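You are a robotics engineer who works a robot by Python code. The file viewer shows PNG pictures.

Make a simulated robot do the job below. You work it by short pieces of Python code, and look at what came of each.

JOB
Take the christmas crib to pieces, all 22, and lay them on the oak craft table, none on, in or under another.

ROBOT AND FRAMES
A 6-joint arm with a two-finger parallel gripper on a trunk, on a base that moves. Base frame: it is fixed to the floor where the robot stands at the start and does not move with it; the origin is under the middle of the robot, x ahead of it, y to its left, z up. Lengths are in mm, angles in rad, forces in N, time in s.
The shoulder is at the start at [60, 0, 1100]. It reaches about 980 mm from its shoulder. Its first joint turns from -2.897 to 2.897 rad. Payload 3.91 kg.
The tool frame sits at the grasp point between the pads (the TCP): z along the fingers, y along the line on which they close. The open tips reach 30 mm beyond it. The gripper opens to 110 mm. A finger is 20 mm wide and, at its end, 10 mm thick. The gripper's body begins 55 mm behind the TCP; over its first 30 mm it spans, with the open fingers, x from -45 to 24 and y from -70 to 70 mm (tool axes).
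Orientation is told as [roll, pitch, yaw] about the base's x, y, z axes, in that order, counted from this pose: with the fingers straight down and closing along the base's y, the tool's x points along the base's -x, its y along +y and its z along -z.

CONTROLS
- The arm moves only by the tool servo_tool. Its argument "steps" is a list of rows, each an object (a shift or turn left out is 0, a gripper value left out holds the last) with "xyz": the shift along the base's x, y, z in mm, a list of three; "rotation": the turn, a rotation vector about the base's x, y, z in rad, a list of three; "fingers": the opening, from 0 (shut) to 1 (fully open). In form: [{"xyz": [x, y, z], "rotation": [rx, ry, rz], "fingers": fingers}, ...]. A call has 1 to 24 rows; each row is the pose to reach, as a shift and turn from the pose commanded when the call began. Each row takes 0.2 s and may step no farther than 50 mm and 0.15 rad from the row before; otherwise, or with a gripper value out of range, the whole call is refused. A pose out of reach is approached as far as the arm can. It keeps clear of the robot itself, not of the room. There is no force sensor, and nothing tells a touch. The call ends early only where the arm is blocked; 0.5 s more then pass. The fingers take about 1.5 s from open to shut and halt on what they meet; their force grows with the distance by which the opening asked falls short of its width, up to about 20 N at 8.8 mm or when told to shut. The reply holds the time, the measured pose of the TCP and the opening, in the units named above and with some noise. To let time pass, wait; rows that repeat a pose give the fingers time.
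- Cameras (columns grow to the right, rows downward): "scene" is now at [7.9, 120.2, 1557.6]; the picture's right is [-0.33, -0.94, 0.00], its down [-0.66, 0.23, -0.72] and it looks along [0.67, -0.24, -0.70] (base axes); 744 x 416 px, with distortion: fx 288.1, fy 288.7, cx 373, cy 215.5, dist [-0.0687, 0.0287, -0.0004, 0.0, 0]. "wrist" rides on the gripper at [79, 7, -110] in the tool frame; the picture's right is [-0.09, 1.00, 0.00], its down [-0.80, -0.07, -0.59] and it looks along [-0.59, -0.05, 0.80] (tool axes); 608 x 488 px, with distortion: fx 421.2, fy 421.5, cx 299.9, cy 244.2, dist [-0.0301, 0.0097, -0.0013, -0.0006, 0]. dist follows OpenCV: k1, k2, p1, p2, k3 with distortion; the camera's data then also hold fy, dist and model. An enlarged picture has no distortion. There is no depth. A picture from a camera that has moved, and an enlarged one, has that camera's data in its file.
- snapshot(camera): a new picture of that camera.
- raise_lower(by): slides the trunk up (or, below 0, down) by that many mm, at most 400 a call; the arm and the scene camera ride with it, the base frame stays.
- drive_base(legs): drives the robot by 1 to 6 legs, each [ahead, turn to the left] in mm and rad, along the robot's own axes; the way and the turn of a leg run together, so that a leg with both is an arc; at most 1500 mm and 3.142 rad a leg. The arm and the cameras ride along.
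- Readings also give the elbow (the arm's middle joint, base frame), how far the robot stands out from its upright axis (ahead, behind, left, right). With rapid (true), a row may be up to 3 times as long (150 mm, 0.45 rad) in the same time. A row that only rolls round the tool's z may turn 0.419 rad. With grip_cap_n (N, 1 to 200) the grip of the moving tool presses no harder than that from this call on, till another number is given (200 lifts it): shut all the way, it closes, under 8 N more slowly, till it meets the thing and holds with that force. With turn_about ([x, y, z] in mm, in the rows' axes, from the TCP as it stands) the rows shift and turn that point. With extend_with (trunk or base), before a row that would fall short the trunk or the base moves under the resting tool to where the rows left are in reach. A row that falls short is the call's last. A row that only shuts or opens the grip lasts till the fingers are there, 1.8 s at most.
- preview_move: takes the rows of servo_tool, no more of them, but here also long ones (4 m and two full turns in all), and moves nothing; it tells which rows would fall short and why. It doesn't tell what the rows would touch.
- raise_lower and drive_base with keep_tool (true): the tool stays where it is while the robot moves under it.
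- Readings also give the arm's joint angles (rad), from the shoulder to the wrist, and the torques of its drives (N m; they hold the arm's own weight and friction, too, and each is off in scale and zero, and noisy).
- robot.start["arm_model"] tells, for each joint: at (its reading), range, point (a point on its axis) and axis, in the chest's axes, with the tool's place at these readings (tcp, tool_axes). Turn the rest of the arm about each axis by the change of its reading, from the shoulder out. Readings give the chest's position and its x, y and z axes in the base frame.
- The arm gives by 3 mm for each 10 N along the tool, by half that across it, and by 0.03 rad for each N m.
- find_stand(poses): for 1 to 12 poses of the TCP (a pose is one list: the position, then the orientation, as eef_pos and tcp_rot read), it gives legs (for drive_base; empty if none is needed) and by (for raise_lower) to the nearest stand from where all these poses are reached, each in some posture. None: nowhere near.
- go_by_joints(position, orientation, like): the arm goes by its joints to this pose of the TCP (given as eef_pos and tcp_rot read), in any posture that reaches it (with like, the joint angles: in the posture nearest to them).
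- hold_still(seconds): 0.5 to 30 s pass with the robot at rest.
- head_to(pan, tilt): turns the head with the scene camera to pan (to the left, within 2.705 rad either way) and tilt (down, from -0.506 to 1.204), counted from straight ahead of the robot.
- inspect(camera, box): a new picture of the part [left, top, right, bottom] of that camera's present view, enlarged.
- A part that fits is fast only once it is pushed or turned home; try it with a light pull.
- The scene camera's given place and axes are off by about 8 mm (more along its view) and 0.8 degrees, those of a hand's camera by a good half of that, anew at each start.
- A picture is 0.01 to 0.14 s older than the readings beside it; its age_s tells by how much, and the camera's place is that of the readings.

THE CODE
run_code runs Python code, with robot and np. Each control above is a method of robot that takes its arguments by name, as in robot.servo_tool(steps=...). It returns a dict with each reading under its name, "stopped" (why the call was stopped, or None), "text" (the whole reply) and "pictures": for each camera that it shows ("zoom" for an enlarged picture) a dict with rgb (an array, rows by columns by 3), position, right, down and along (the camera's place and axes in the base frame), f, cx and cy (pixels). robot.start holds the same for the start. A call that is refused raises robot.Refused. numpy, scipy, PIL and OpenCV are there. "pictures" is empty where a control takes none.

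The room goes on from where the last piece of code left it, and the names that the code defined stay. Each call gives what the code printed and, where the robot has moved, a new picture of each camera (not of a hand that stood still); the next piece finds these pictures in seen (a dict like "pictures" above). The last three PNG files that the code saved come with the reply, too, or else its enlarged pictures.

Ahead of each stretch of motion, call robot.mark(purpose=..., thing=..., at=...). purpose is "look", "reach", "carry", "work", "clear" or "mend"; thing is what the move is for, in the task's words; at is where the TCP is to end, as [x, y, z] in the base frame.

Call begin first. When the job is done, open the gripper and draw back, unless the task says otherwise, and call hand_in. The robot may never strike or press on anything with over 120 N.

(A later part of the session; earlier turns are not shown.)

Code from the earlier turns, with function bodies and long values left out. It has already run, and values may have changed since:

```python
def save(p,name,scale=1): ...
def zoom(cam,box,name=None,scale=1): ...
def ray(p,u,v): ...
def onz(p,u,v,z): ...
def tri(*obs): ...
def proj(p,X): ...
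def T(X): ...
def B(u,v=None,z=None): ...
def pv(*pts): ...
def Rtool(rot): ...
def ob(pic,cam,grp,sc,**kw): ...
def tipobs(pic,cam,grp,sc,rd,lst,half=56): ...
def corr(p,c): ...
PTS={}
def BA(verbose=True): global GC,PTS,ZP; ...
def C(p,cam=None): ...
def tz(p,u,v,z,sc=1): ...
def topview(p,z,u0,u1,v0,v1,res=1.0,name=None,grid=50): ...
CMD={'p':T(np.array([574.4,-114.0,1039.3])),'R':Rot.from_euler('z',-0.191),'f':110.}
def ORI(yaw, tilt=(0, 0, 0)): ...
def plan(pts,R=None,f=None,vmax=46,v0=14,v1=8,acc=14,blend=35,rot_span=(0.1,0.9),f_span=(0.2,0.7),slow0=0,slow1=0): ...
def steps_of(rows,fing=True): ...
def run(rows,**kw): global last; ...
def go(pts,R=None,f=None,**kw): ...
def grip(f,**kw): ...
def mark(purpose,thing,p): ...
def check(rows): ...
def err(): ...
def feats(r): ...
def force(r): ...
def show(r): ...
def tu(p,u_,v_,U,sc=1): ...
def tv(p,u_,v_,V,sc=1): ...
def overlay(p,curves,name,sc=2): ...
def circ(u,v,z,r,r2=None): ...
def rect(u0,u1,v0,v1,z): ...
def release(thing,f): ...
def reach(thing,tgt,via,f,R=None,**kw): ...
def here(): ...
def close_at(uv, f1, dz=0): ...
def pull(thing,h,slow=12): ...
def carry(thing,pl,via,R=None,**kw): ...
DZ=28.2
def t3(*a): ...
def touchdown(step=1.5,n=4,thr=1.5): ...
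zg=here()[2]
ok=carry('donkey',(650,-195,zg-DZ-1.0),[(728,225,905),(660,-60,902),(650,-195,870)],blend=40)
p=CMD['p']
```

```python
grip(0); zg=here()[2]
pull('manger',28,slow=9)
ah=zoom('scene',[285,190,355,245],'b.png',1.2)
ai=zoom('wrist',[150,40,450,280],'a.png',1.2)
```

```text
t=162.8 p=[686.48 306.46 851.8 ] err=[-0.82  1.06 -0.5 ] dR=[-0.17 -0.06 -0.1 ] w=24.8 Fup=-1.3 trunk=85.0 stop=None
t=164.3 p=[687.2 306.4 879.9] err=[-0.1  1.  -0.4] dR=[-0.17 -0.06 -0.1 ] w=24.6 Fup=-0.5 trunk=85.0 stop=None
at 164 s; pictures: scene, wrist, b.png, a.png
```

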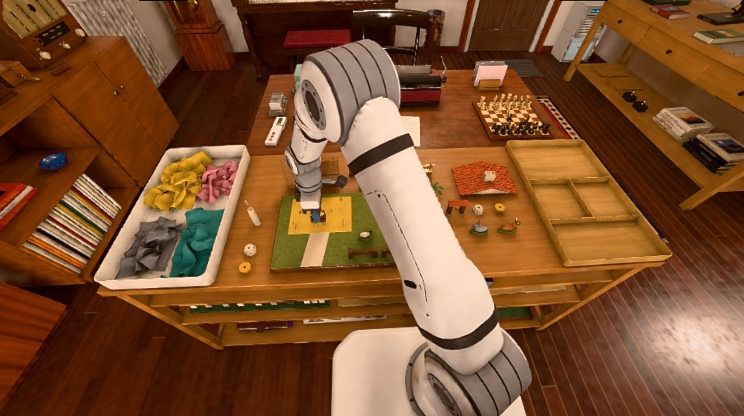

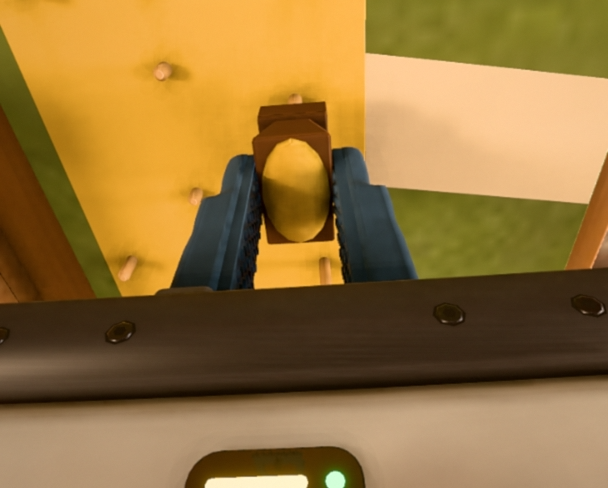

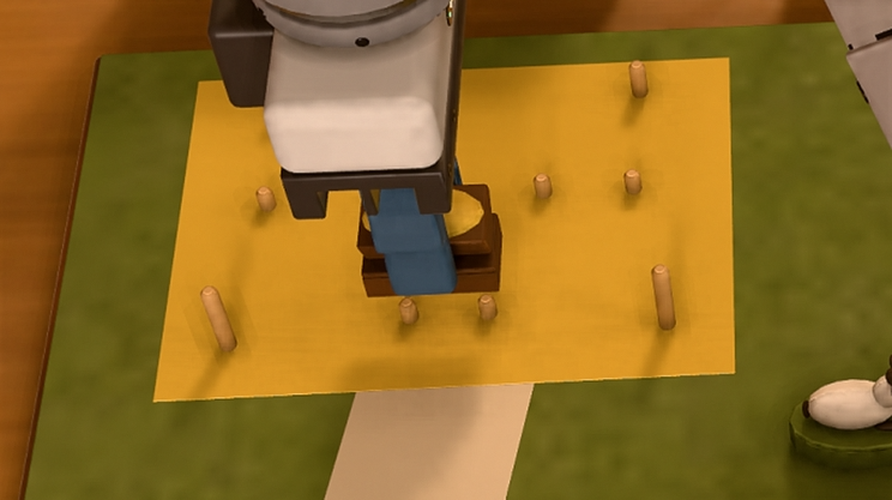

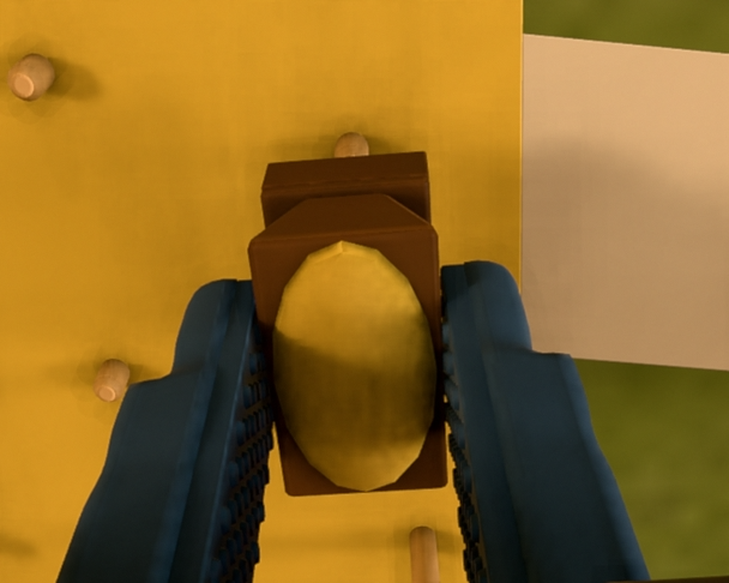

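```python
ok=carry('manger',(650,-112,zg-DZ-1.3),[(685,280,918),(656,-20,912),(650,-112,880)],blend=35)
assert ok
release('manger',46)
p=CMD['p']
reach('left sheep',(632.5,165.4,840.3),[p+[0,0,60],(640,20,903),(632.1,164.8,900)],f=48,blend=30)
aj=zoom('wrist',[150,40,450,280],'a.png',1.2)
```

```text
t=167.4 p=[ 649.83 -111.89  823.6 ] err=[-0.17  0.11  1.3 ] dR=[-0.17 -0.17 -0.1 ] w=24.6 Fup=6.6 trunk=85.0 stop=None
down True z 823.6
t=168.3 p=[ 648.89 -110.74  821.7 ] err=[-1.11  1.26 -0.6 ] dR=[-0.17 -0.06 -0.05] w=45.8 Fup=-0.3 trunk=85.0 stop=None
t=171.0 p=[633.62 166.16 840.5 ] err=[ 1.52  1.36 -0.1 ] dR=[-0.29 -0.17 -0.1 ] w=47.7 Fup=0.0 trunk=85.0 stop=None
at 171 s; pictures: scene, wrist, a.png
```

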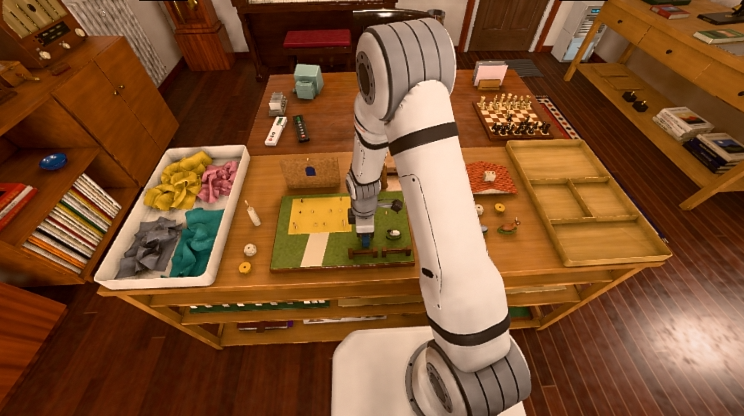

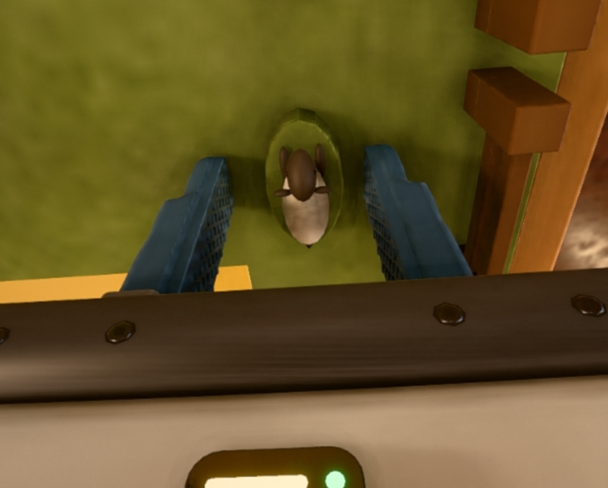

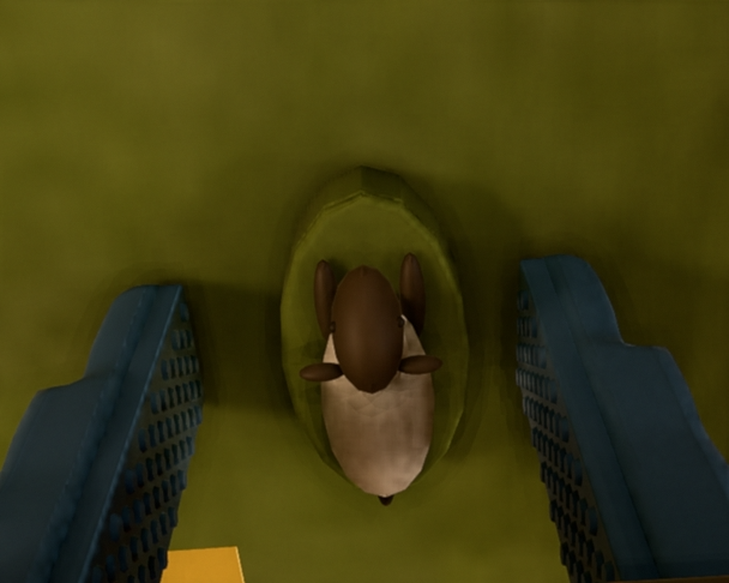

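```python
a_,b_=tz(aj,281,325,817.3,1.2),tz(aj,469,325,817.3,1.2);print(a_,b_)
us=(a_[0]+b_[0])/2
zg=close_at((us+0.4,here()[1]),40)
pull('left sheep',28,slow=9)
ak=zoom('scene',[335,205,415,265],'b.png',1.2)
```

```text
[645.   160.72 817.3 ] [618.28 162.87 817.3 ]
t=172.0 p=[629.79 165.42 839.3 ] err=[-0.73  0.62 -1.3 ] dR=[-0.29  0.06 -0.1 ] w=25.8 Fup=-5.1 trunk=85.0 stop=None
t=173.5 p=[631.84 165.91 868.1 ] err=[ 1.31  1.11 -0.5 ] dR=[-0.29 -0.17 -0.1 ] w=25.8 Fup=0.6 trunk=85.0 stop=None
at 173 s; pictures: scene, wrist, b.png
```

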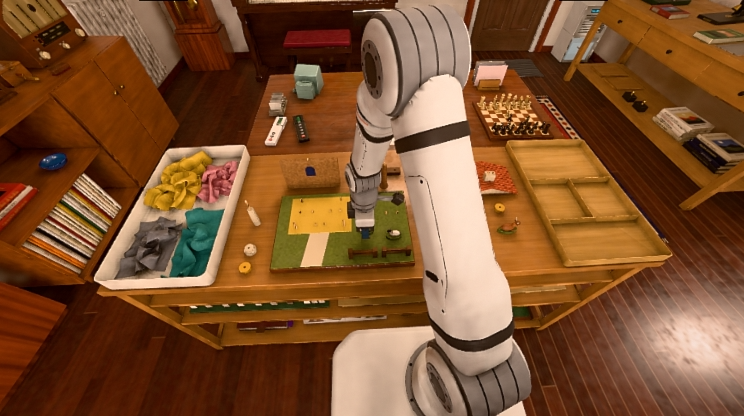

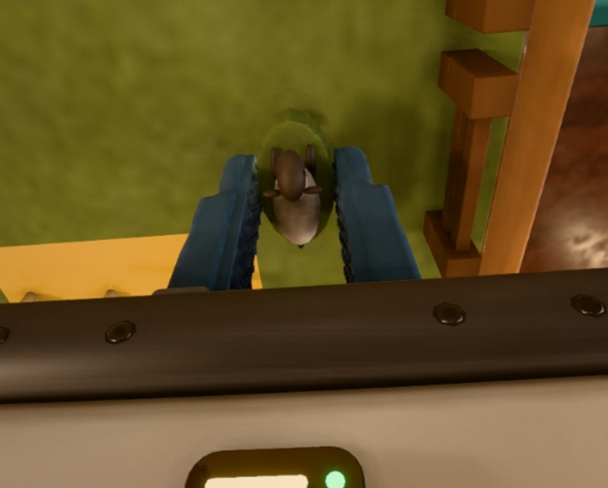

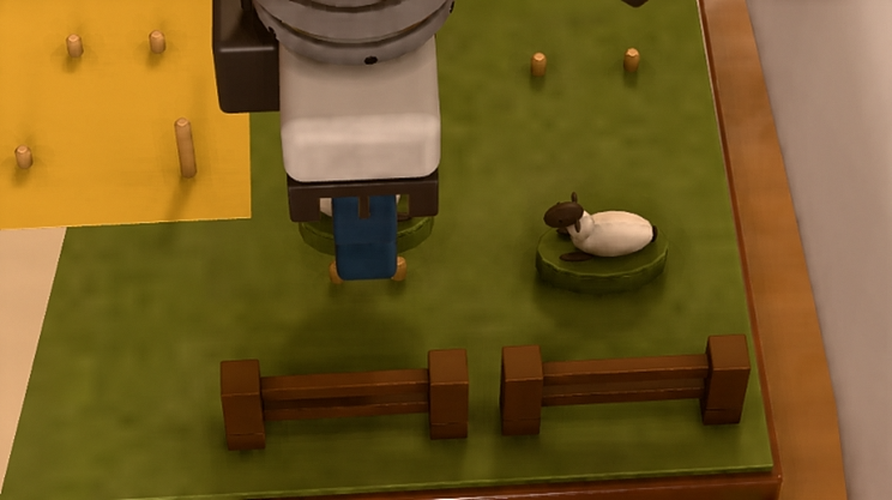

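```python
ok=carry('left sheep',(650,-38,zg-DZ-0.8),[(633,150,902),(648,-10,898),(650,-38,865)],blend=28)
assert ok
release('left sheep',46)
p=CMD['p']
E=np.array([0.7,0.6,-0.3])
reach('right sheep',(631.9,79.8,840.3),[p+[0,0,85],(631.2,79.2,897)],f=48,blend=28)
al=zoom('wrist',[150,40,450,280],'a.png',1.2)
```

```text
t=175.6 p=[650.95 -37.23 812.1 ] err=[0.95 0.77 1.8 ] dR=[-0.29 -0.17 -0.1 ] w=26.1 Fup=6.6 trunk=85.0 stop=None
down True z 812.1
t=176.4 p=[649.28 -37.04 810.  ] err=[-0.72  0.96 -0.3 ] dR=[-0.29 -0.17 -0.1 ] w=46.0 Fup=0.7 trunk=85.0 stop=None
t=178.6 p=[632.04  79.6  842.2 ] err=[0.84 0.4  1.6 ] dR=[-0.17  0.23 -0.16] w=48.3 Fup=0.6 trunk=85.0 stop=None
at 179 s; pictures: scene, wrist, a.png
```

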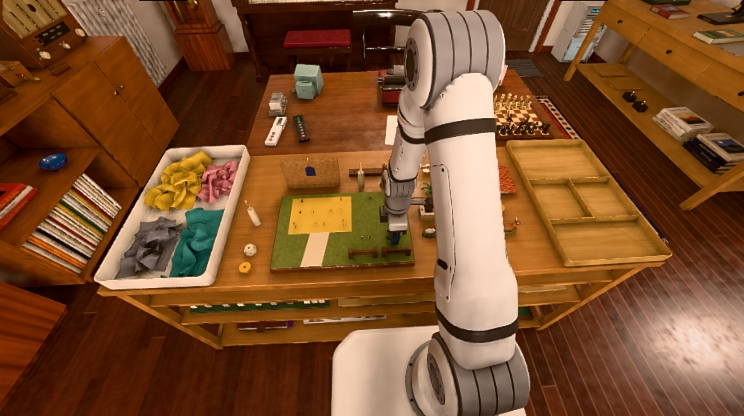

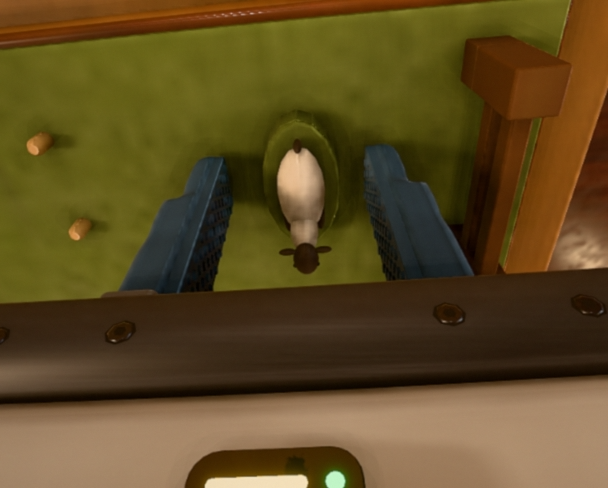

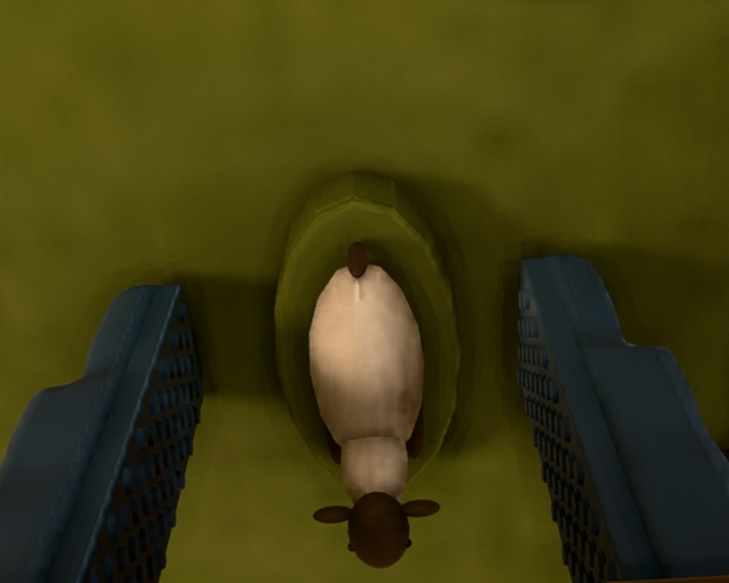

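```python
grip(0); zg=here()[2]
pull('right sheep',28,slow=9)
am=zoom('scene',[340,210,420,270],'b.png',1.5)
```

```text
t=179.4 p=[631.16  80.45 841.8 ] err=[-0.04  1.25  1.2 ] dR=[-0.29  0.52 -0.1 ] w=26.1 Fup=-6.3 trunk=85.0 stop=None
t=180.8 p=[632.29  80.97 868.4 ] err=[ 1.09  1.77 -0.2 ] dR=[-0.23  0.23 -0.16] w=26.0 Fup=1.2 trunk=85.0 stop=None
at 181 s; pictures: scene, wrist, b.png
```

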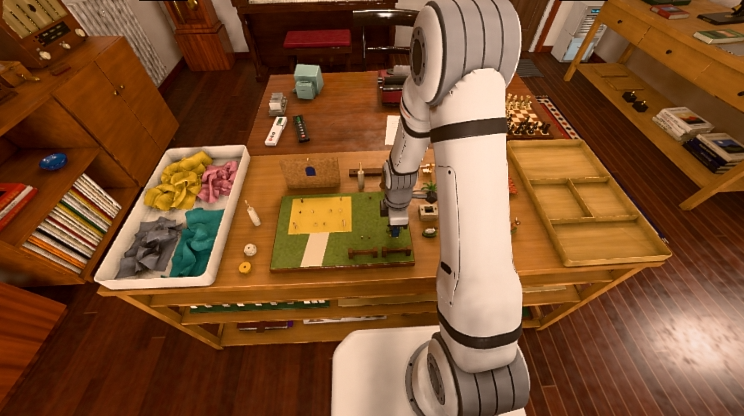

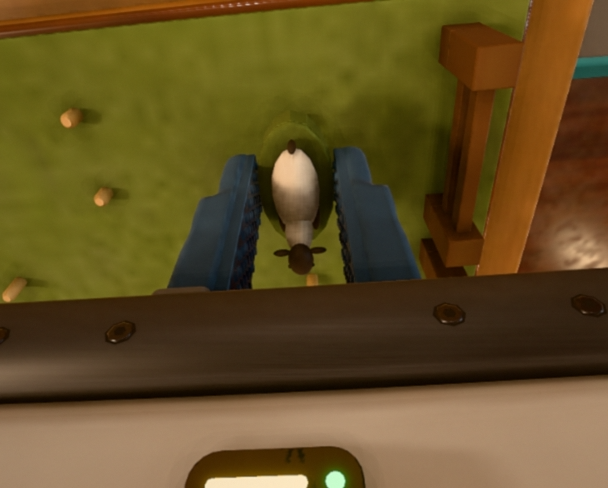

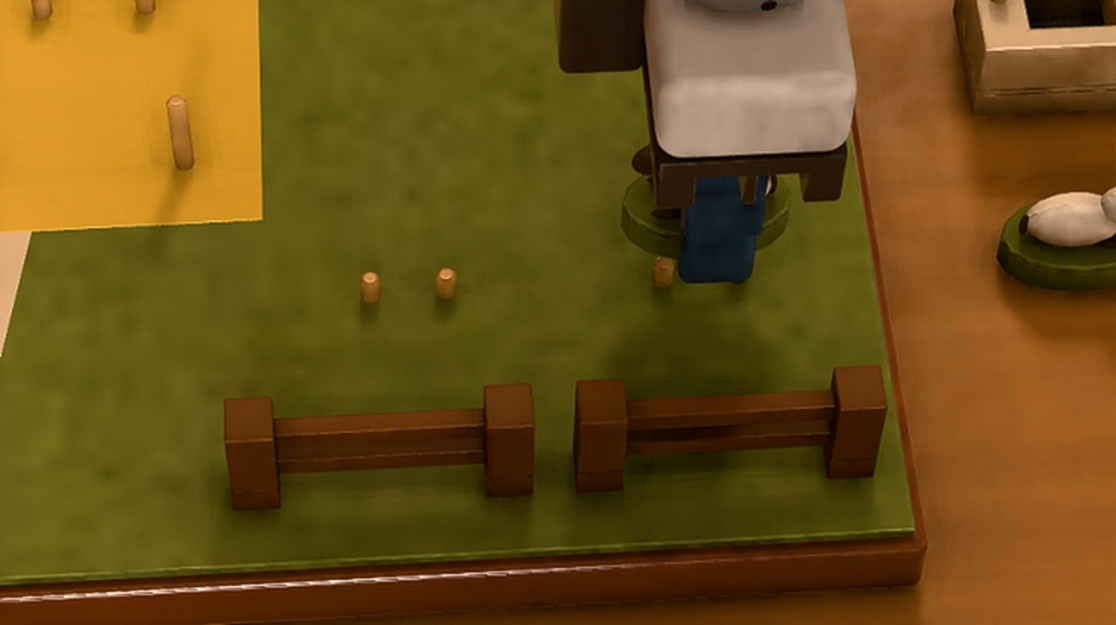

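```python
an_=zoom('wrist',[400,10,560,290],'a.png',2)
print('posts',[tz(am,u,v,844.5,1.5) for u,v in [(224,442),(273,439),(224,399),(485,426),(534,424),(532,383),(577,422),(575,380),(836,409),(886,406),(881,366)]])
print('rail top',tu(am,380,433,564.5,1.5),tu(am,380,413,571.5,1.5),'lower rail',tu(am,380,453,564.5,1.5),tu(am,380,468,564.5,1.5))
ok=carry('right sheep',(570,-280,zg-DZ-1.2),[(628,20,888),(575,-150,885),(570,-280,862)],blend=40)
assert ok
release('right sheep',44)
p=CMD['p']
reach('left fence',(567.8,174.6,846),[p+[0,0,62],(567,-40,900),(567.1,174,898)],f=34,blend=32)
ao=zoom('wrist',[150,20,450,280],'b.png',1.5)
```

```text
posts [array([561.37, 216.41, 844.5 ]), array([561.57, 203.34, 844.5 ]), array([574.63, 216.39, 844.5 ]), array([562.45, 146.61, 844.5 ]), array([562.35, 133.47, 844.5 ]), array([575.07, 133.2 , 844.5 ]), array([562.33, 121.92, 844.5 ]), array([575.37, 121.52, 844.5 ]), array([562.52,  52.13, 844.5 ]), array([562.71,  38.59, 844.5 ]), array([575.22,  38.27, 844.5 ])]
rail top [564.5 174.8 839.9] [571.5  174.62 838.51] lower rail [564.5  175.12 829.11] [564.5  175.37 820.86]
t=183.6 p=[ 569.7  -278.21  814.  ] err=[-0.3   1.79  1.6 ] dR=[-0.23  0.34 -0.16] w=26.0 Fup=5.2 trunk=85.0 stop=None
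down True z 814.0
t=184.4 p=[ 569.1  -278.84  812.3 ] err=[-0.9   1.16 -0.1 ] dR=[-0.23 -0.11  0.01] w=43.9 Fup=0.2 trunk=85.0 stop=None
t=187.7 p=[566.44 175.03 844.1 ] err=[-0.66  1.03 -2.2 ] dR=[-0.11  0.11 -0.16] w=34.0 Fup=0.0 trunk=85.0 stop=None
at 188 s; pictures: scene, wrist, a.png, b.png
```

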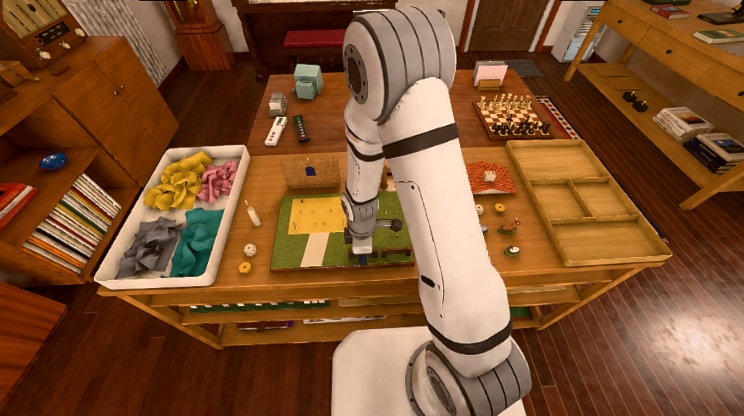

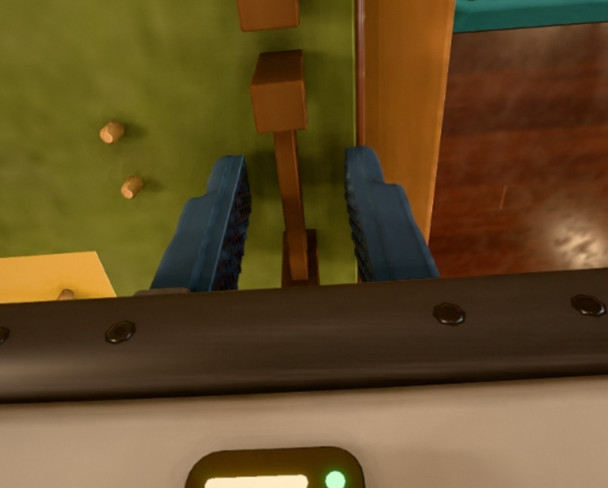

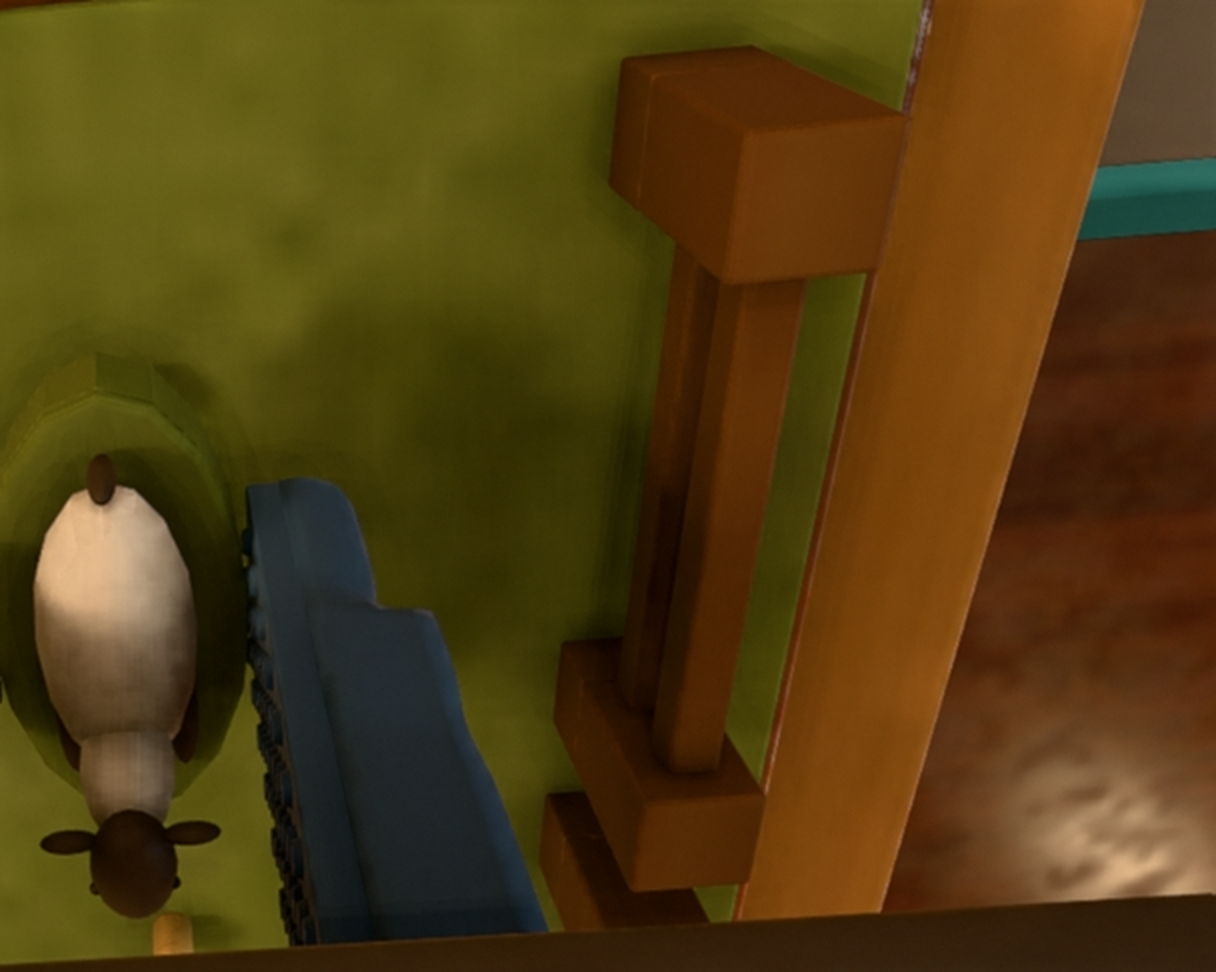

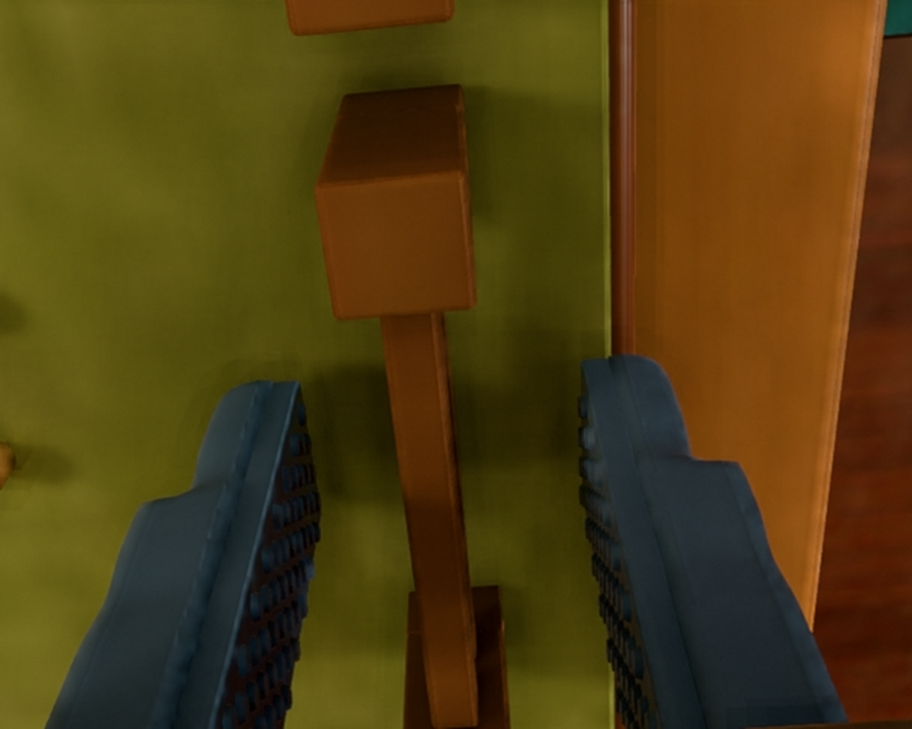

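```python
a_,b_=tz(ao,413,570,839.5,1.5),tz(ao,468,570,839.5,1.5);print(a_,b_,here())
us=(a_[0]+b_[0])/2
if abs(us-here()[0])>1.8: zg=close_at((us-0.7*np.sign(us-here()[0]),here()[1]),26)
else: grip(0); zg=here()[2]
pull('left fence',28,slow=9)
ap=zoom('scene',[335,215,420,275],'b.png',1.5)
```

```text
[570.91 179.94 839.5 ] [564.5  180.49 839.5 ] [566.44 175.03 844.1 ]
t=189.0 p=[568.19 175.46 845.9 ] err=[ 1.09  1.46 -0.4 ] dR=[-0.11 -0.17  0.01] w=5.5 Fup=8.9 trunk=85.0 stop=None
t=190.4 p=[566.95 175.02 874.2 ] err=[-0.15  1.02 -0.1 ] dR=[-0.06  0.11  0.01] w=5.5 Fup=0.6 trunk=85.0 stop=None
at 190 s; pictures: scene, wrist, b.png
```

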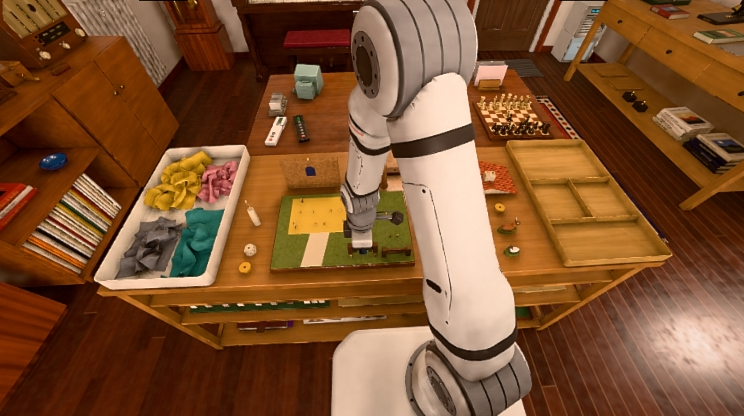

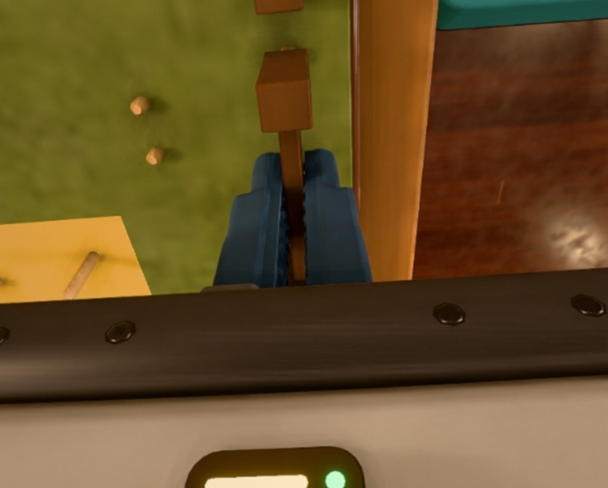

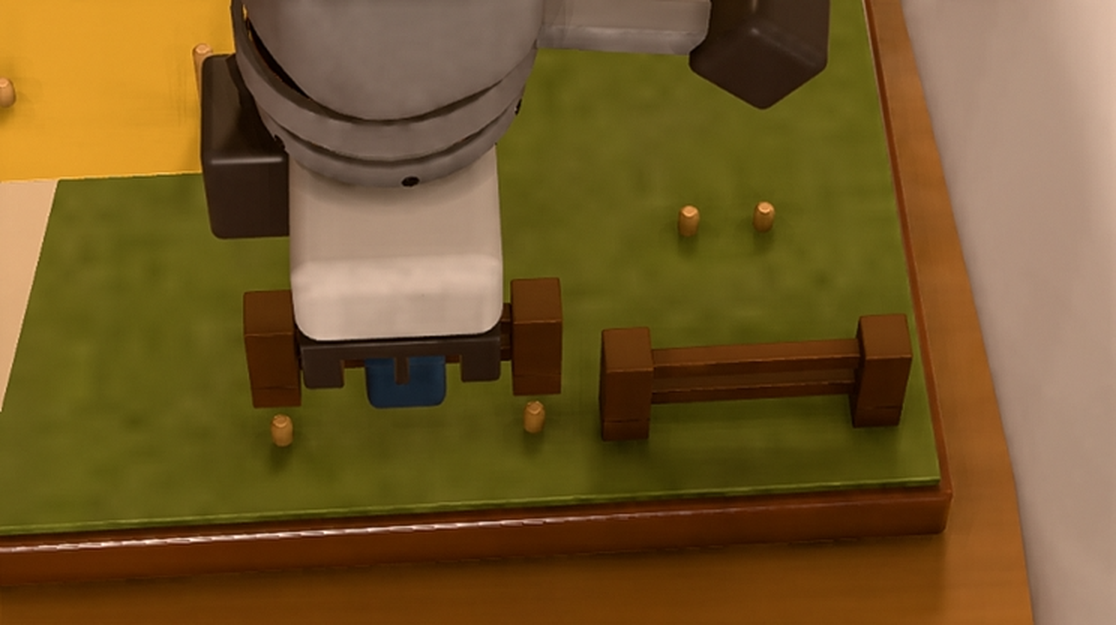

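```python
ok=carry('left fence',(570,-176,zg-DZ-1.2),[(570,174,908),(570,-90,903),(570,-176,868)],blend=24)
assert ok
release('left fence',34)
p=CMD['p']
E=np.array([0.0,0.6,-0.8])
reach('right fence',(568.2,80,846),[p+[0,0,55],(568,-40,900),(568.2,79.4,898)],f=34,blend=28)
aq=zoom('wrist',[150,20,450,280],'b.png',1.5)
```

```text
t=193.4 p=[ 570.77 -174.75  816.3 ] err=[ 0.77  1.25 -0.2 ] dR=[-0.06  0.11  0.01] w=5.5 Fup=0.0 trunk=85.0 stop=None
t=193.7 p=[ 570.77 -175.26  816.  ] err=[0.77 0.74 1.  ] dR=[-0.06  0.11  0.01] w=5.5 Fup=1.2 trunk=85.0 stop=None
down True z 816.0
t=194.4 p=[ 571.41 -174.32  816.2 ] err=[1.41 1.68 1.2 ] dR=[-0.06  0.11  0.01] w=33.6 Fup=0.5 trunk=85.0 stop=None
t=196.8 p=[570.63  81.74 848.4 ] err=[2.43 2.34 1.6 ] dR=[-0.06  0.11  0.01] w=33.6 Fup=1.4 trunk=85.0 stop=None
at 197 s; pictures: scene, wrist, b.png
```

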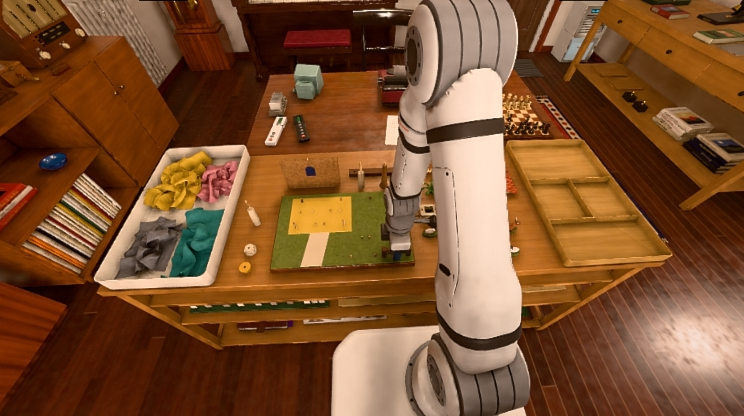

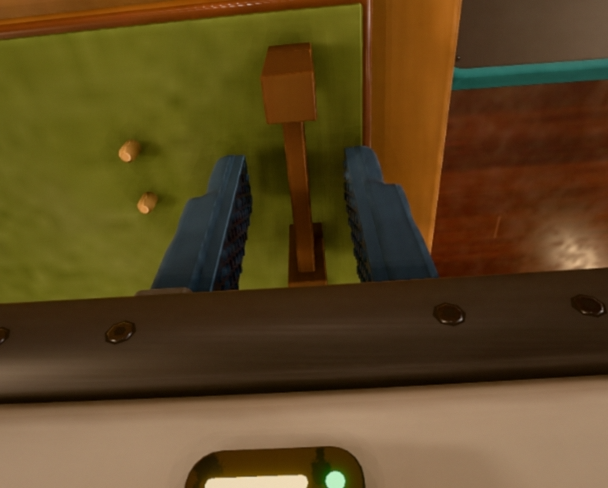

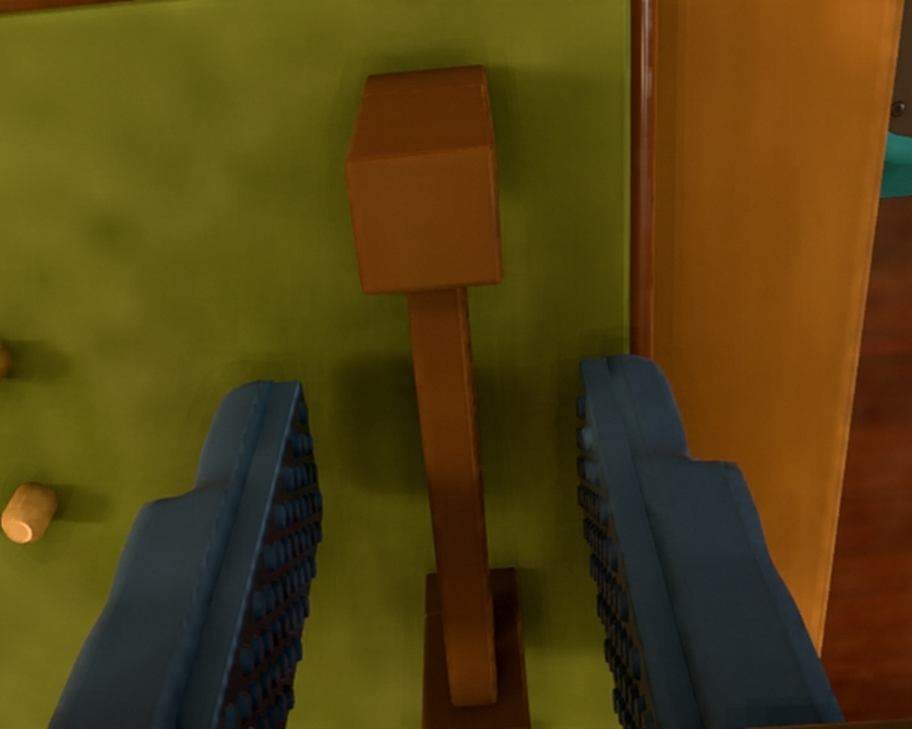

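```python
a_,b_=tz(aq,436,560,839.5,1.5),tz(aq,488,560,839.5,1.5);print(a_,b_,here())
us=(a_[0]+b_[0])/2
if abs(us-here()[0])>2.3: zg=close_at((us-0.9*np.sign(us-here()[0]),here()[1]),26)
else: grip(0); zg=here()[2]
pull('right fence',28,slow=9)
ar=zoom('scene',[335,215,420,275],'b.png',1.2)
```

```text
[570.51  85.82 839.5 ] [564.41  86.31 839.5 ] [570.63  81.74 848.4 ]
t=197.6 p=[568.94  80.5  847.1 ] err=[3.01 1.1  0.3 ] dR=[-0.11 -0.    0.01] w=5.6 Fup=5.5 trunk=85.0 stop=None
t=199.1 p=[566.44  79.71 875.1 ] err=[0.51 0.31 0.3 ] dR=[-0.    0.17  0.07] w=5.6 Fup=-0.1 trunk=85.0 stop=None
at 199 s; pictures: scene, wrist, b.png
```

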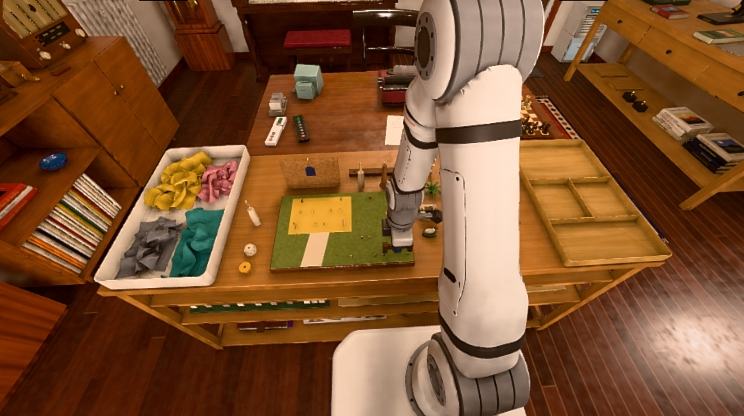

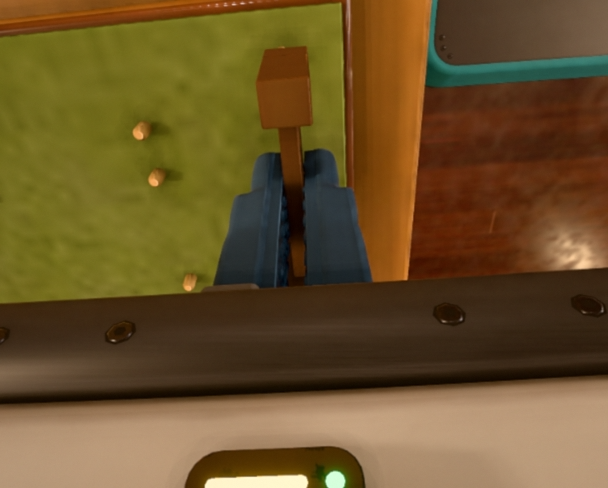

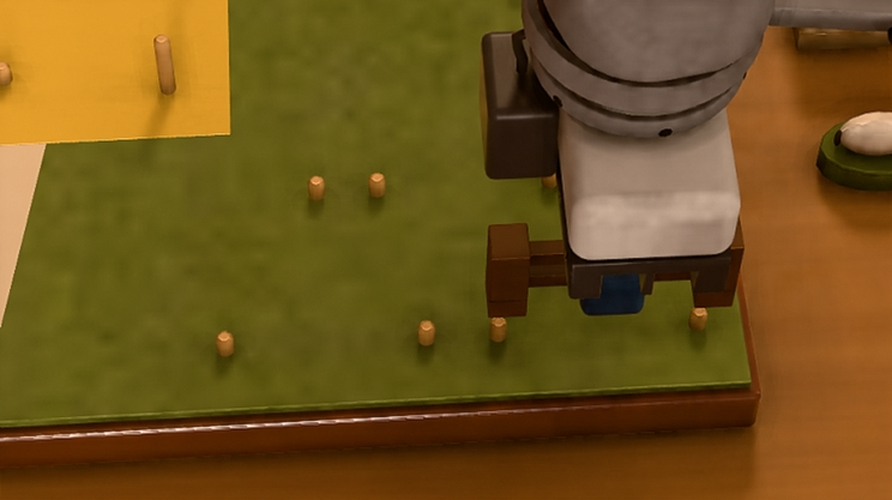

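```python
ok=carry('right fence',(570,-55,zg-DZ-1.9),[(570,-55,880)],blend=30,vmax=34,v0=8,acc=10)
assert ok
release('right fence',36)
p=CMD['p']
end=np.array([600,-55,1060.])
rows=plan([p+[0,0,90],end],f=110,f_span=(0.3,0.9),v1=10)
check(rows)
mark('clear','the pieces on the table',end)
run(rows)
fa=zoom('scene',[225,140,450,285],'a.png',2)
fb=zoom('scene',[400,140,560,285],'b.png',2)
```

```text
t=201.0 p=[570.19 -55.21 818.5 ] err=[ 0.19 -0.21  1.5 ] dR=[-0.    0.06  0.07] w=5.6 Fup=11.9 trunk=85.0 stop=None
down True z 818.5
t=202.0 p=[570.52 -55.86 816.  ] err=[ 0.52 -0.86 -1.  ] dR=[-0.    0.06  0.07] w=36.5 Fup=0.3 trunk=85.0 stop=None
8 every row is in reach
t=204.0 p=[ 599.71  -54.62 1061.5 ] err=[-0.29  0.38  1.5 ] dR=[-0.29 -0.17  0.01] w=109.9 Fup=0.0 trunk=85.0 stop=None
at 204 s; pictures: scene, wrist, a.png, b.png
```

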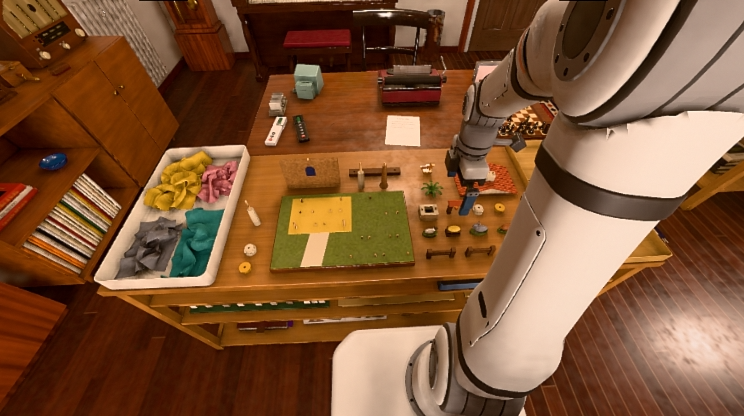

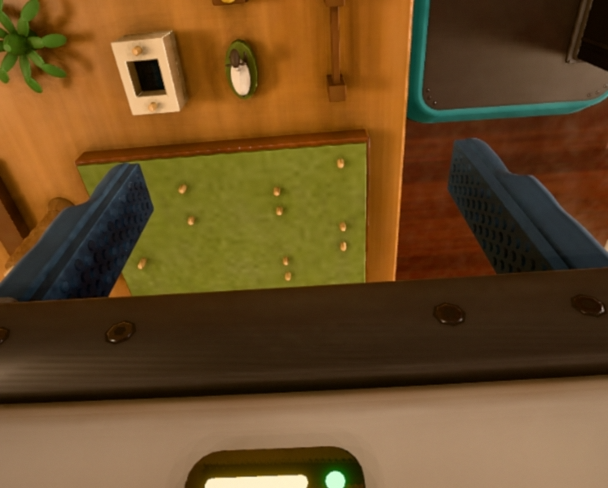

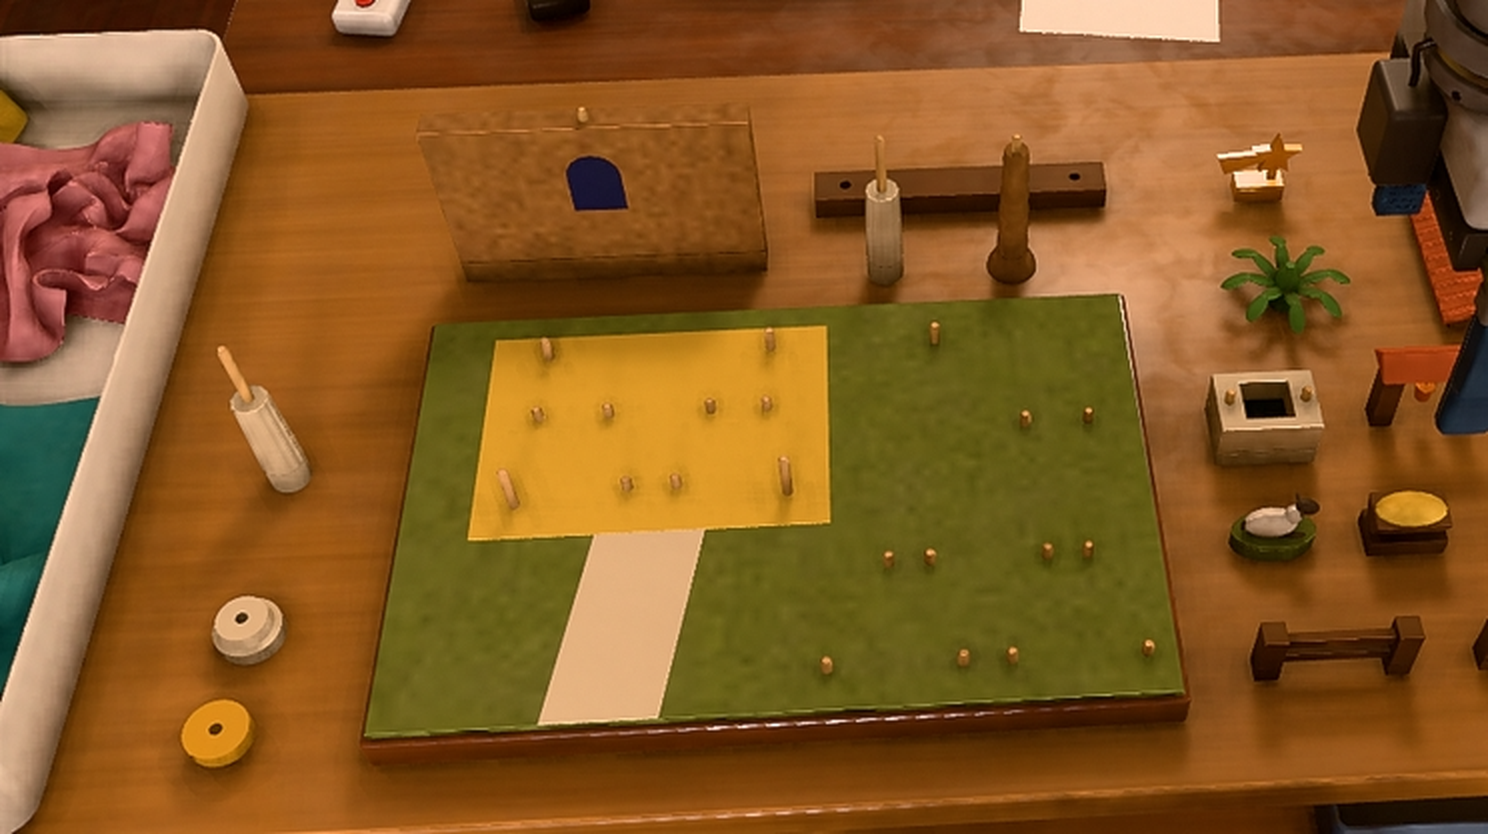

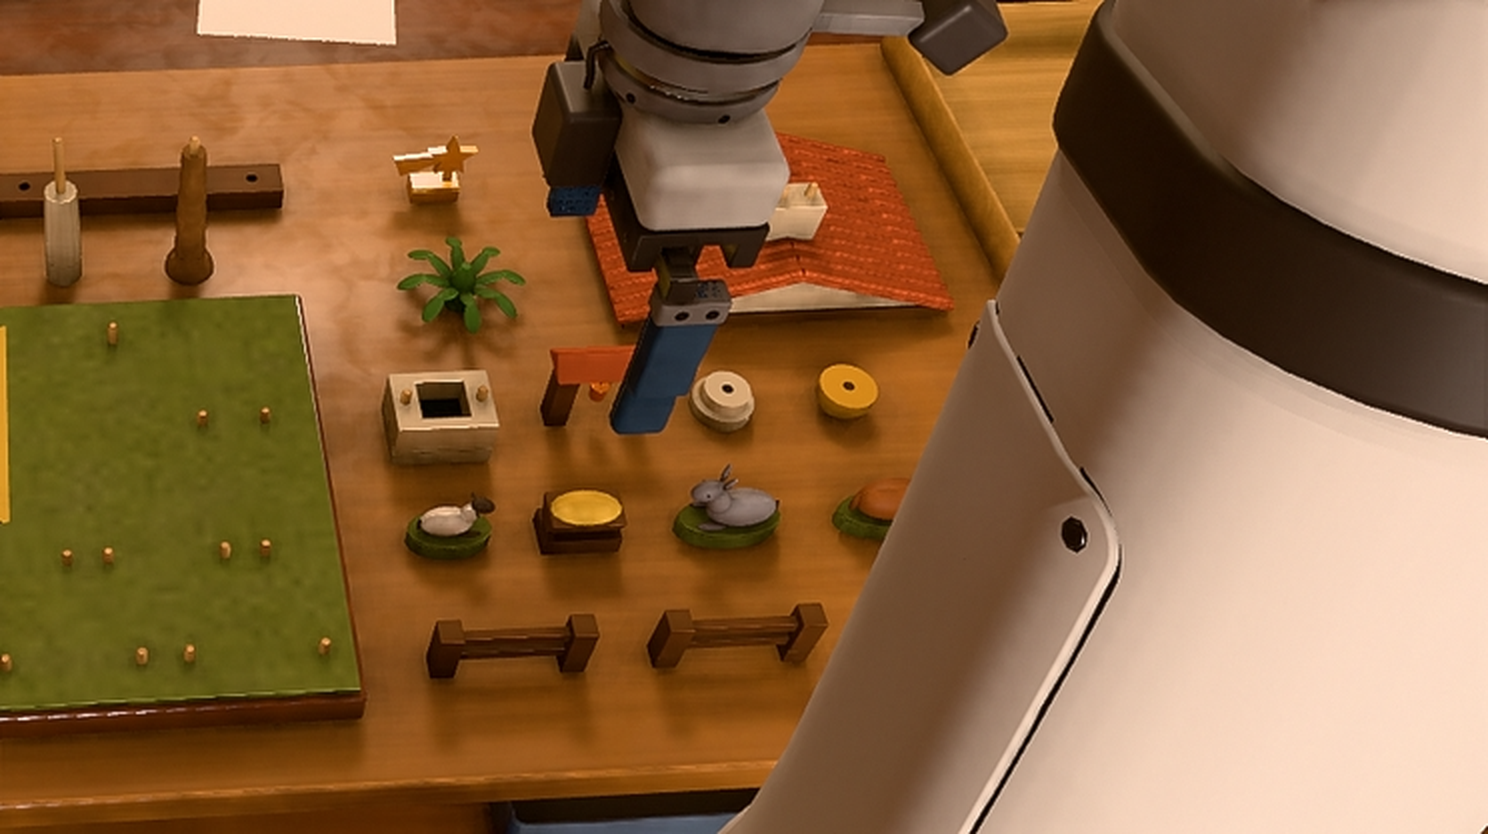

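```python
print('plate corners now',tz(fa,1184,692,807,2),tz(fa,365,735,807,2),'at start',T(PTS['gFR']),T(PTS['gFL']))
fc=zoom('scene',[470,170,520,200],'a.png',1.6)
fd=zoom('scene',[412,196,470,244],'b.png',1.6)
fe=zoom('wrist',[90,0,370,130],'c.png',1.6)
```

```text
plate corners now [544.11  29.49 807.  ] [542.52 440.71 807.  ] at start [544.02  29.24 806.41] [542.46 440.73 806.48]
at 204 s; pictures: a.png, b.png, c.png
```

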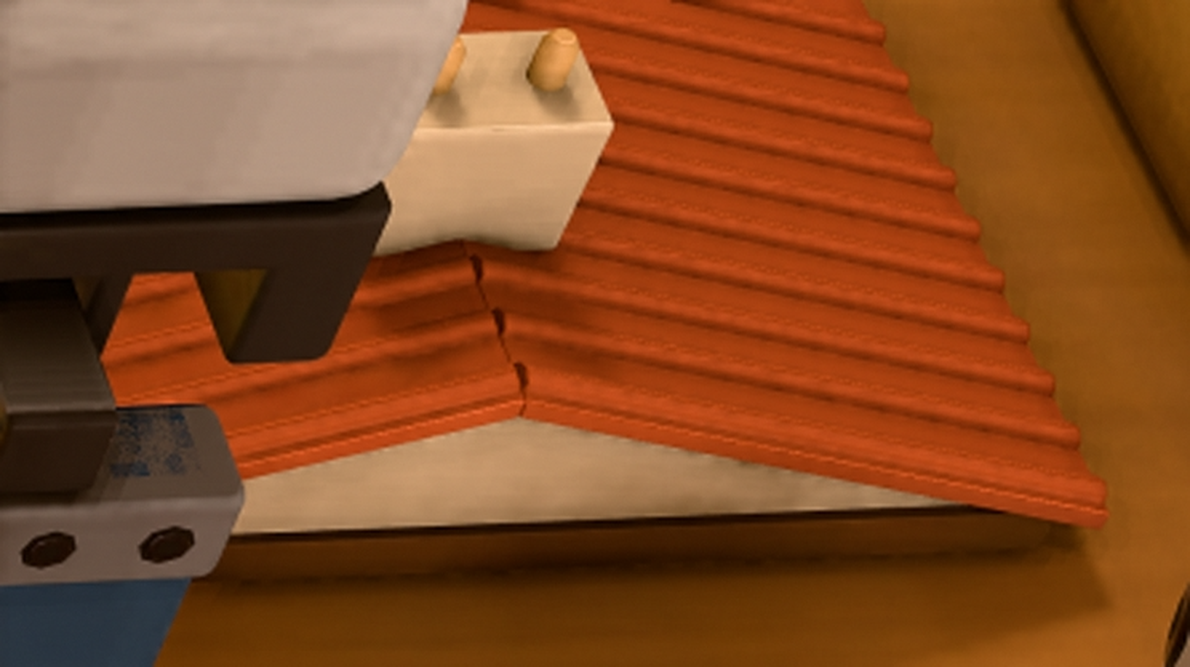

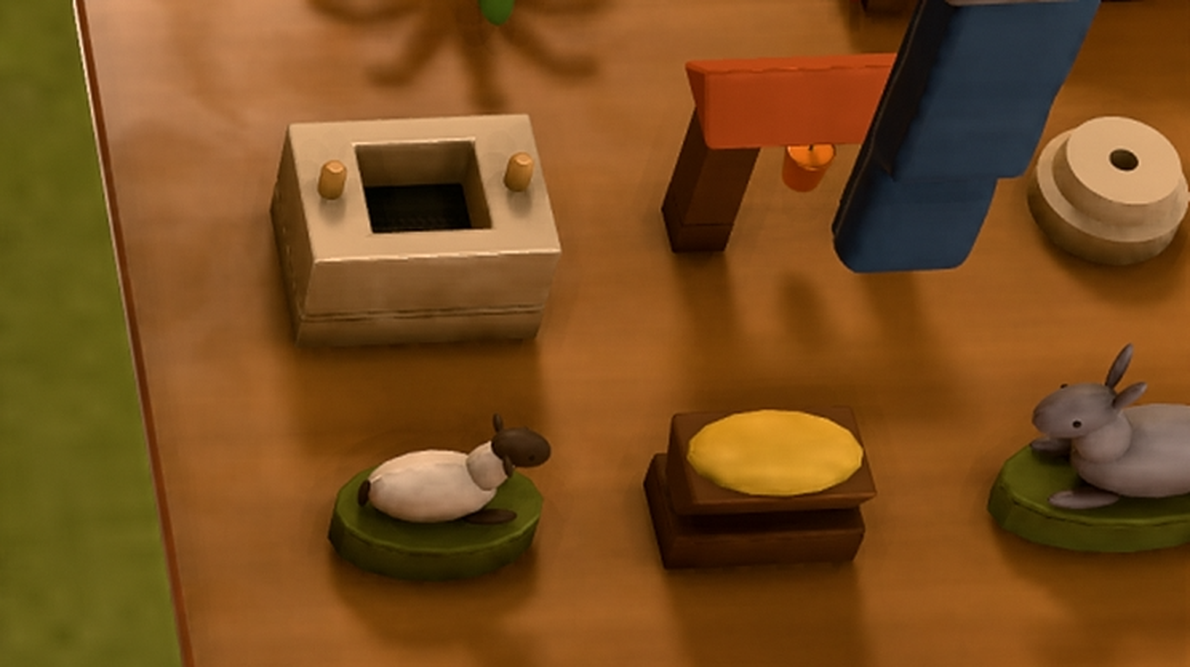

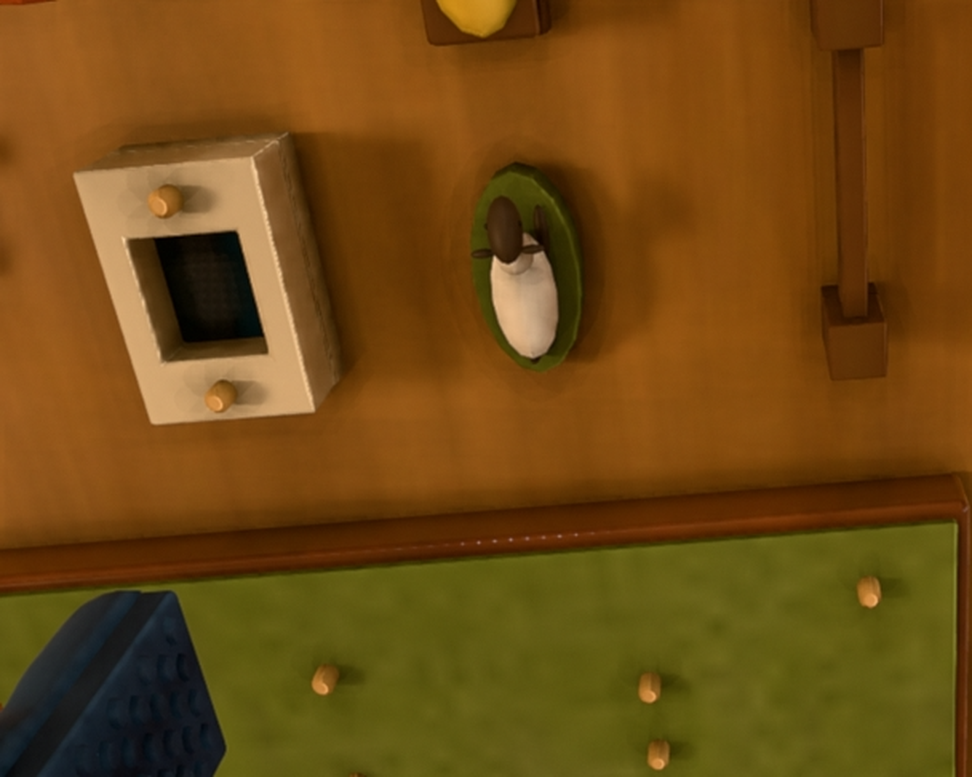

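Request:
hand_in()

```text
Handed in.
```

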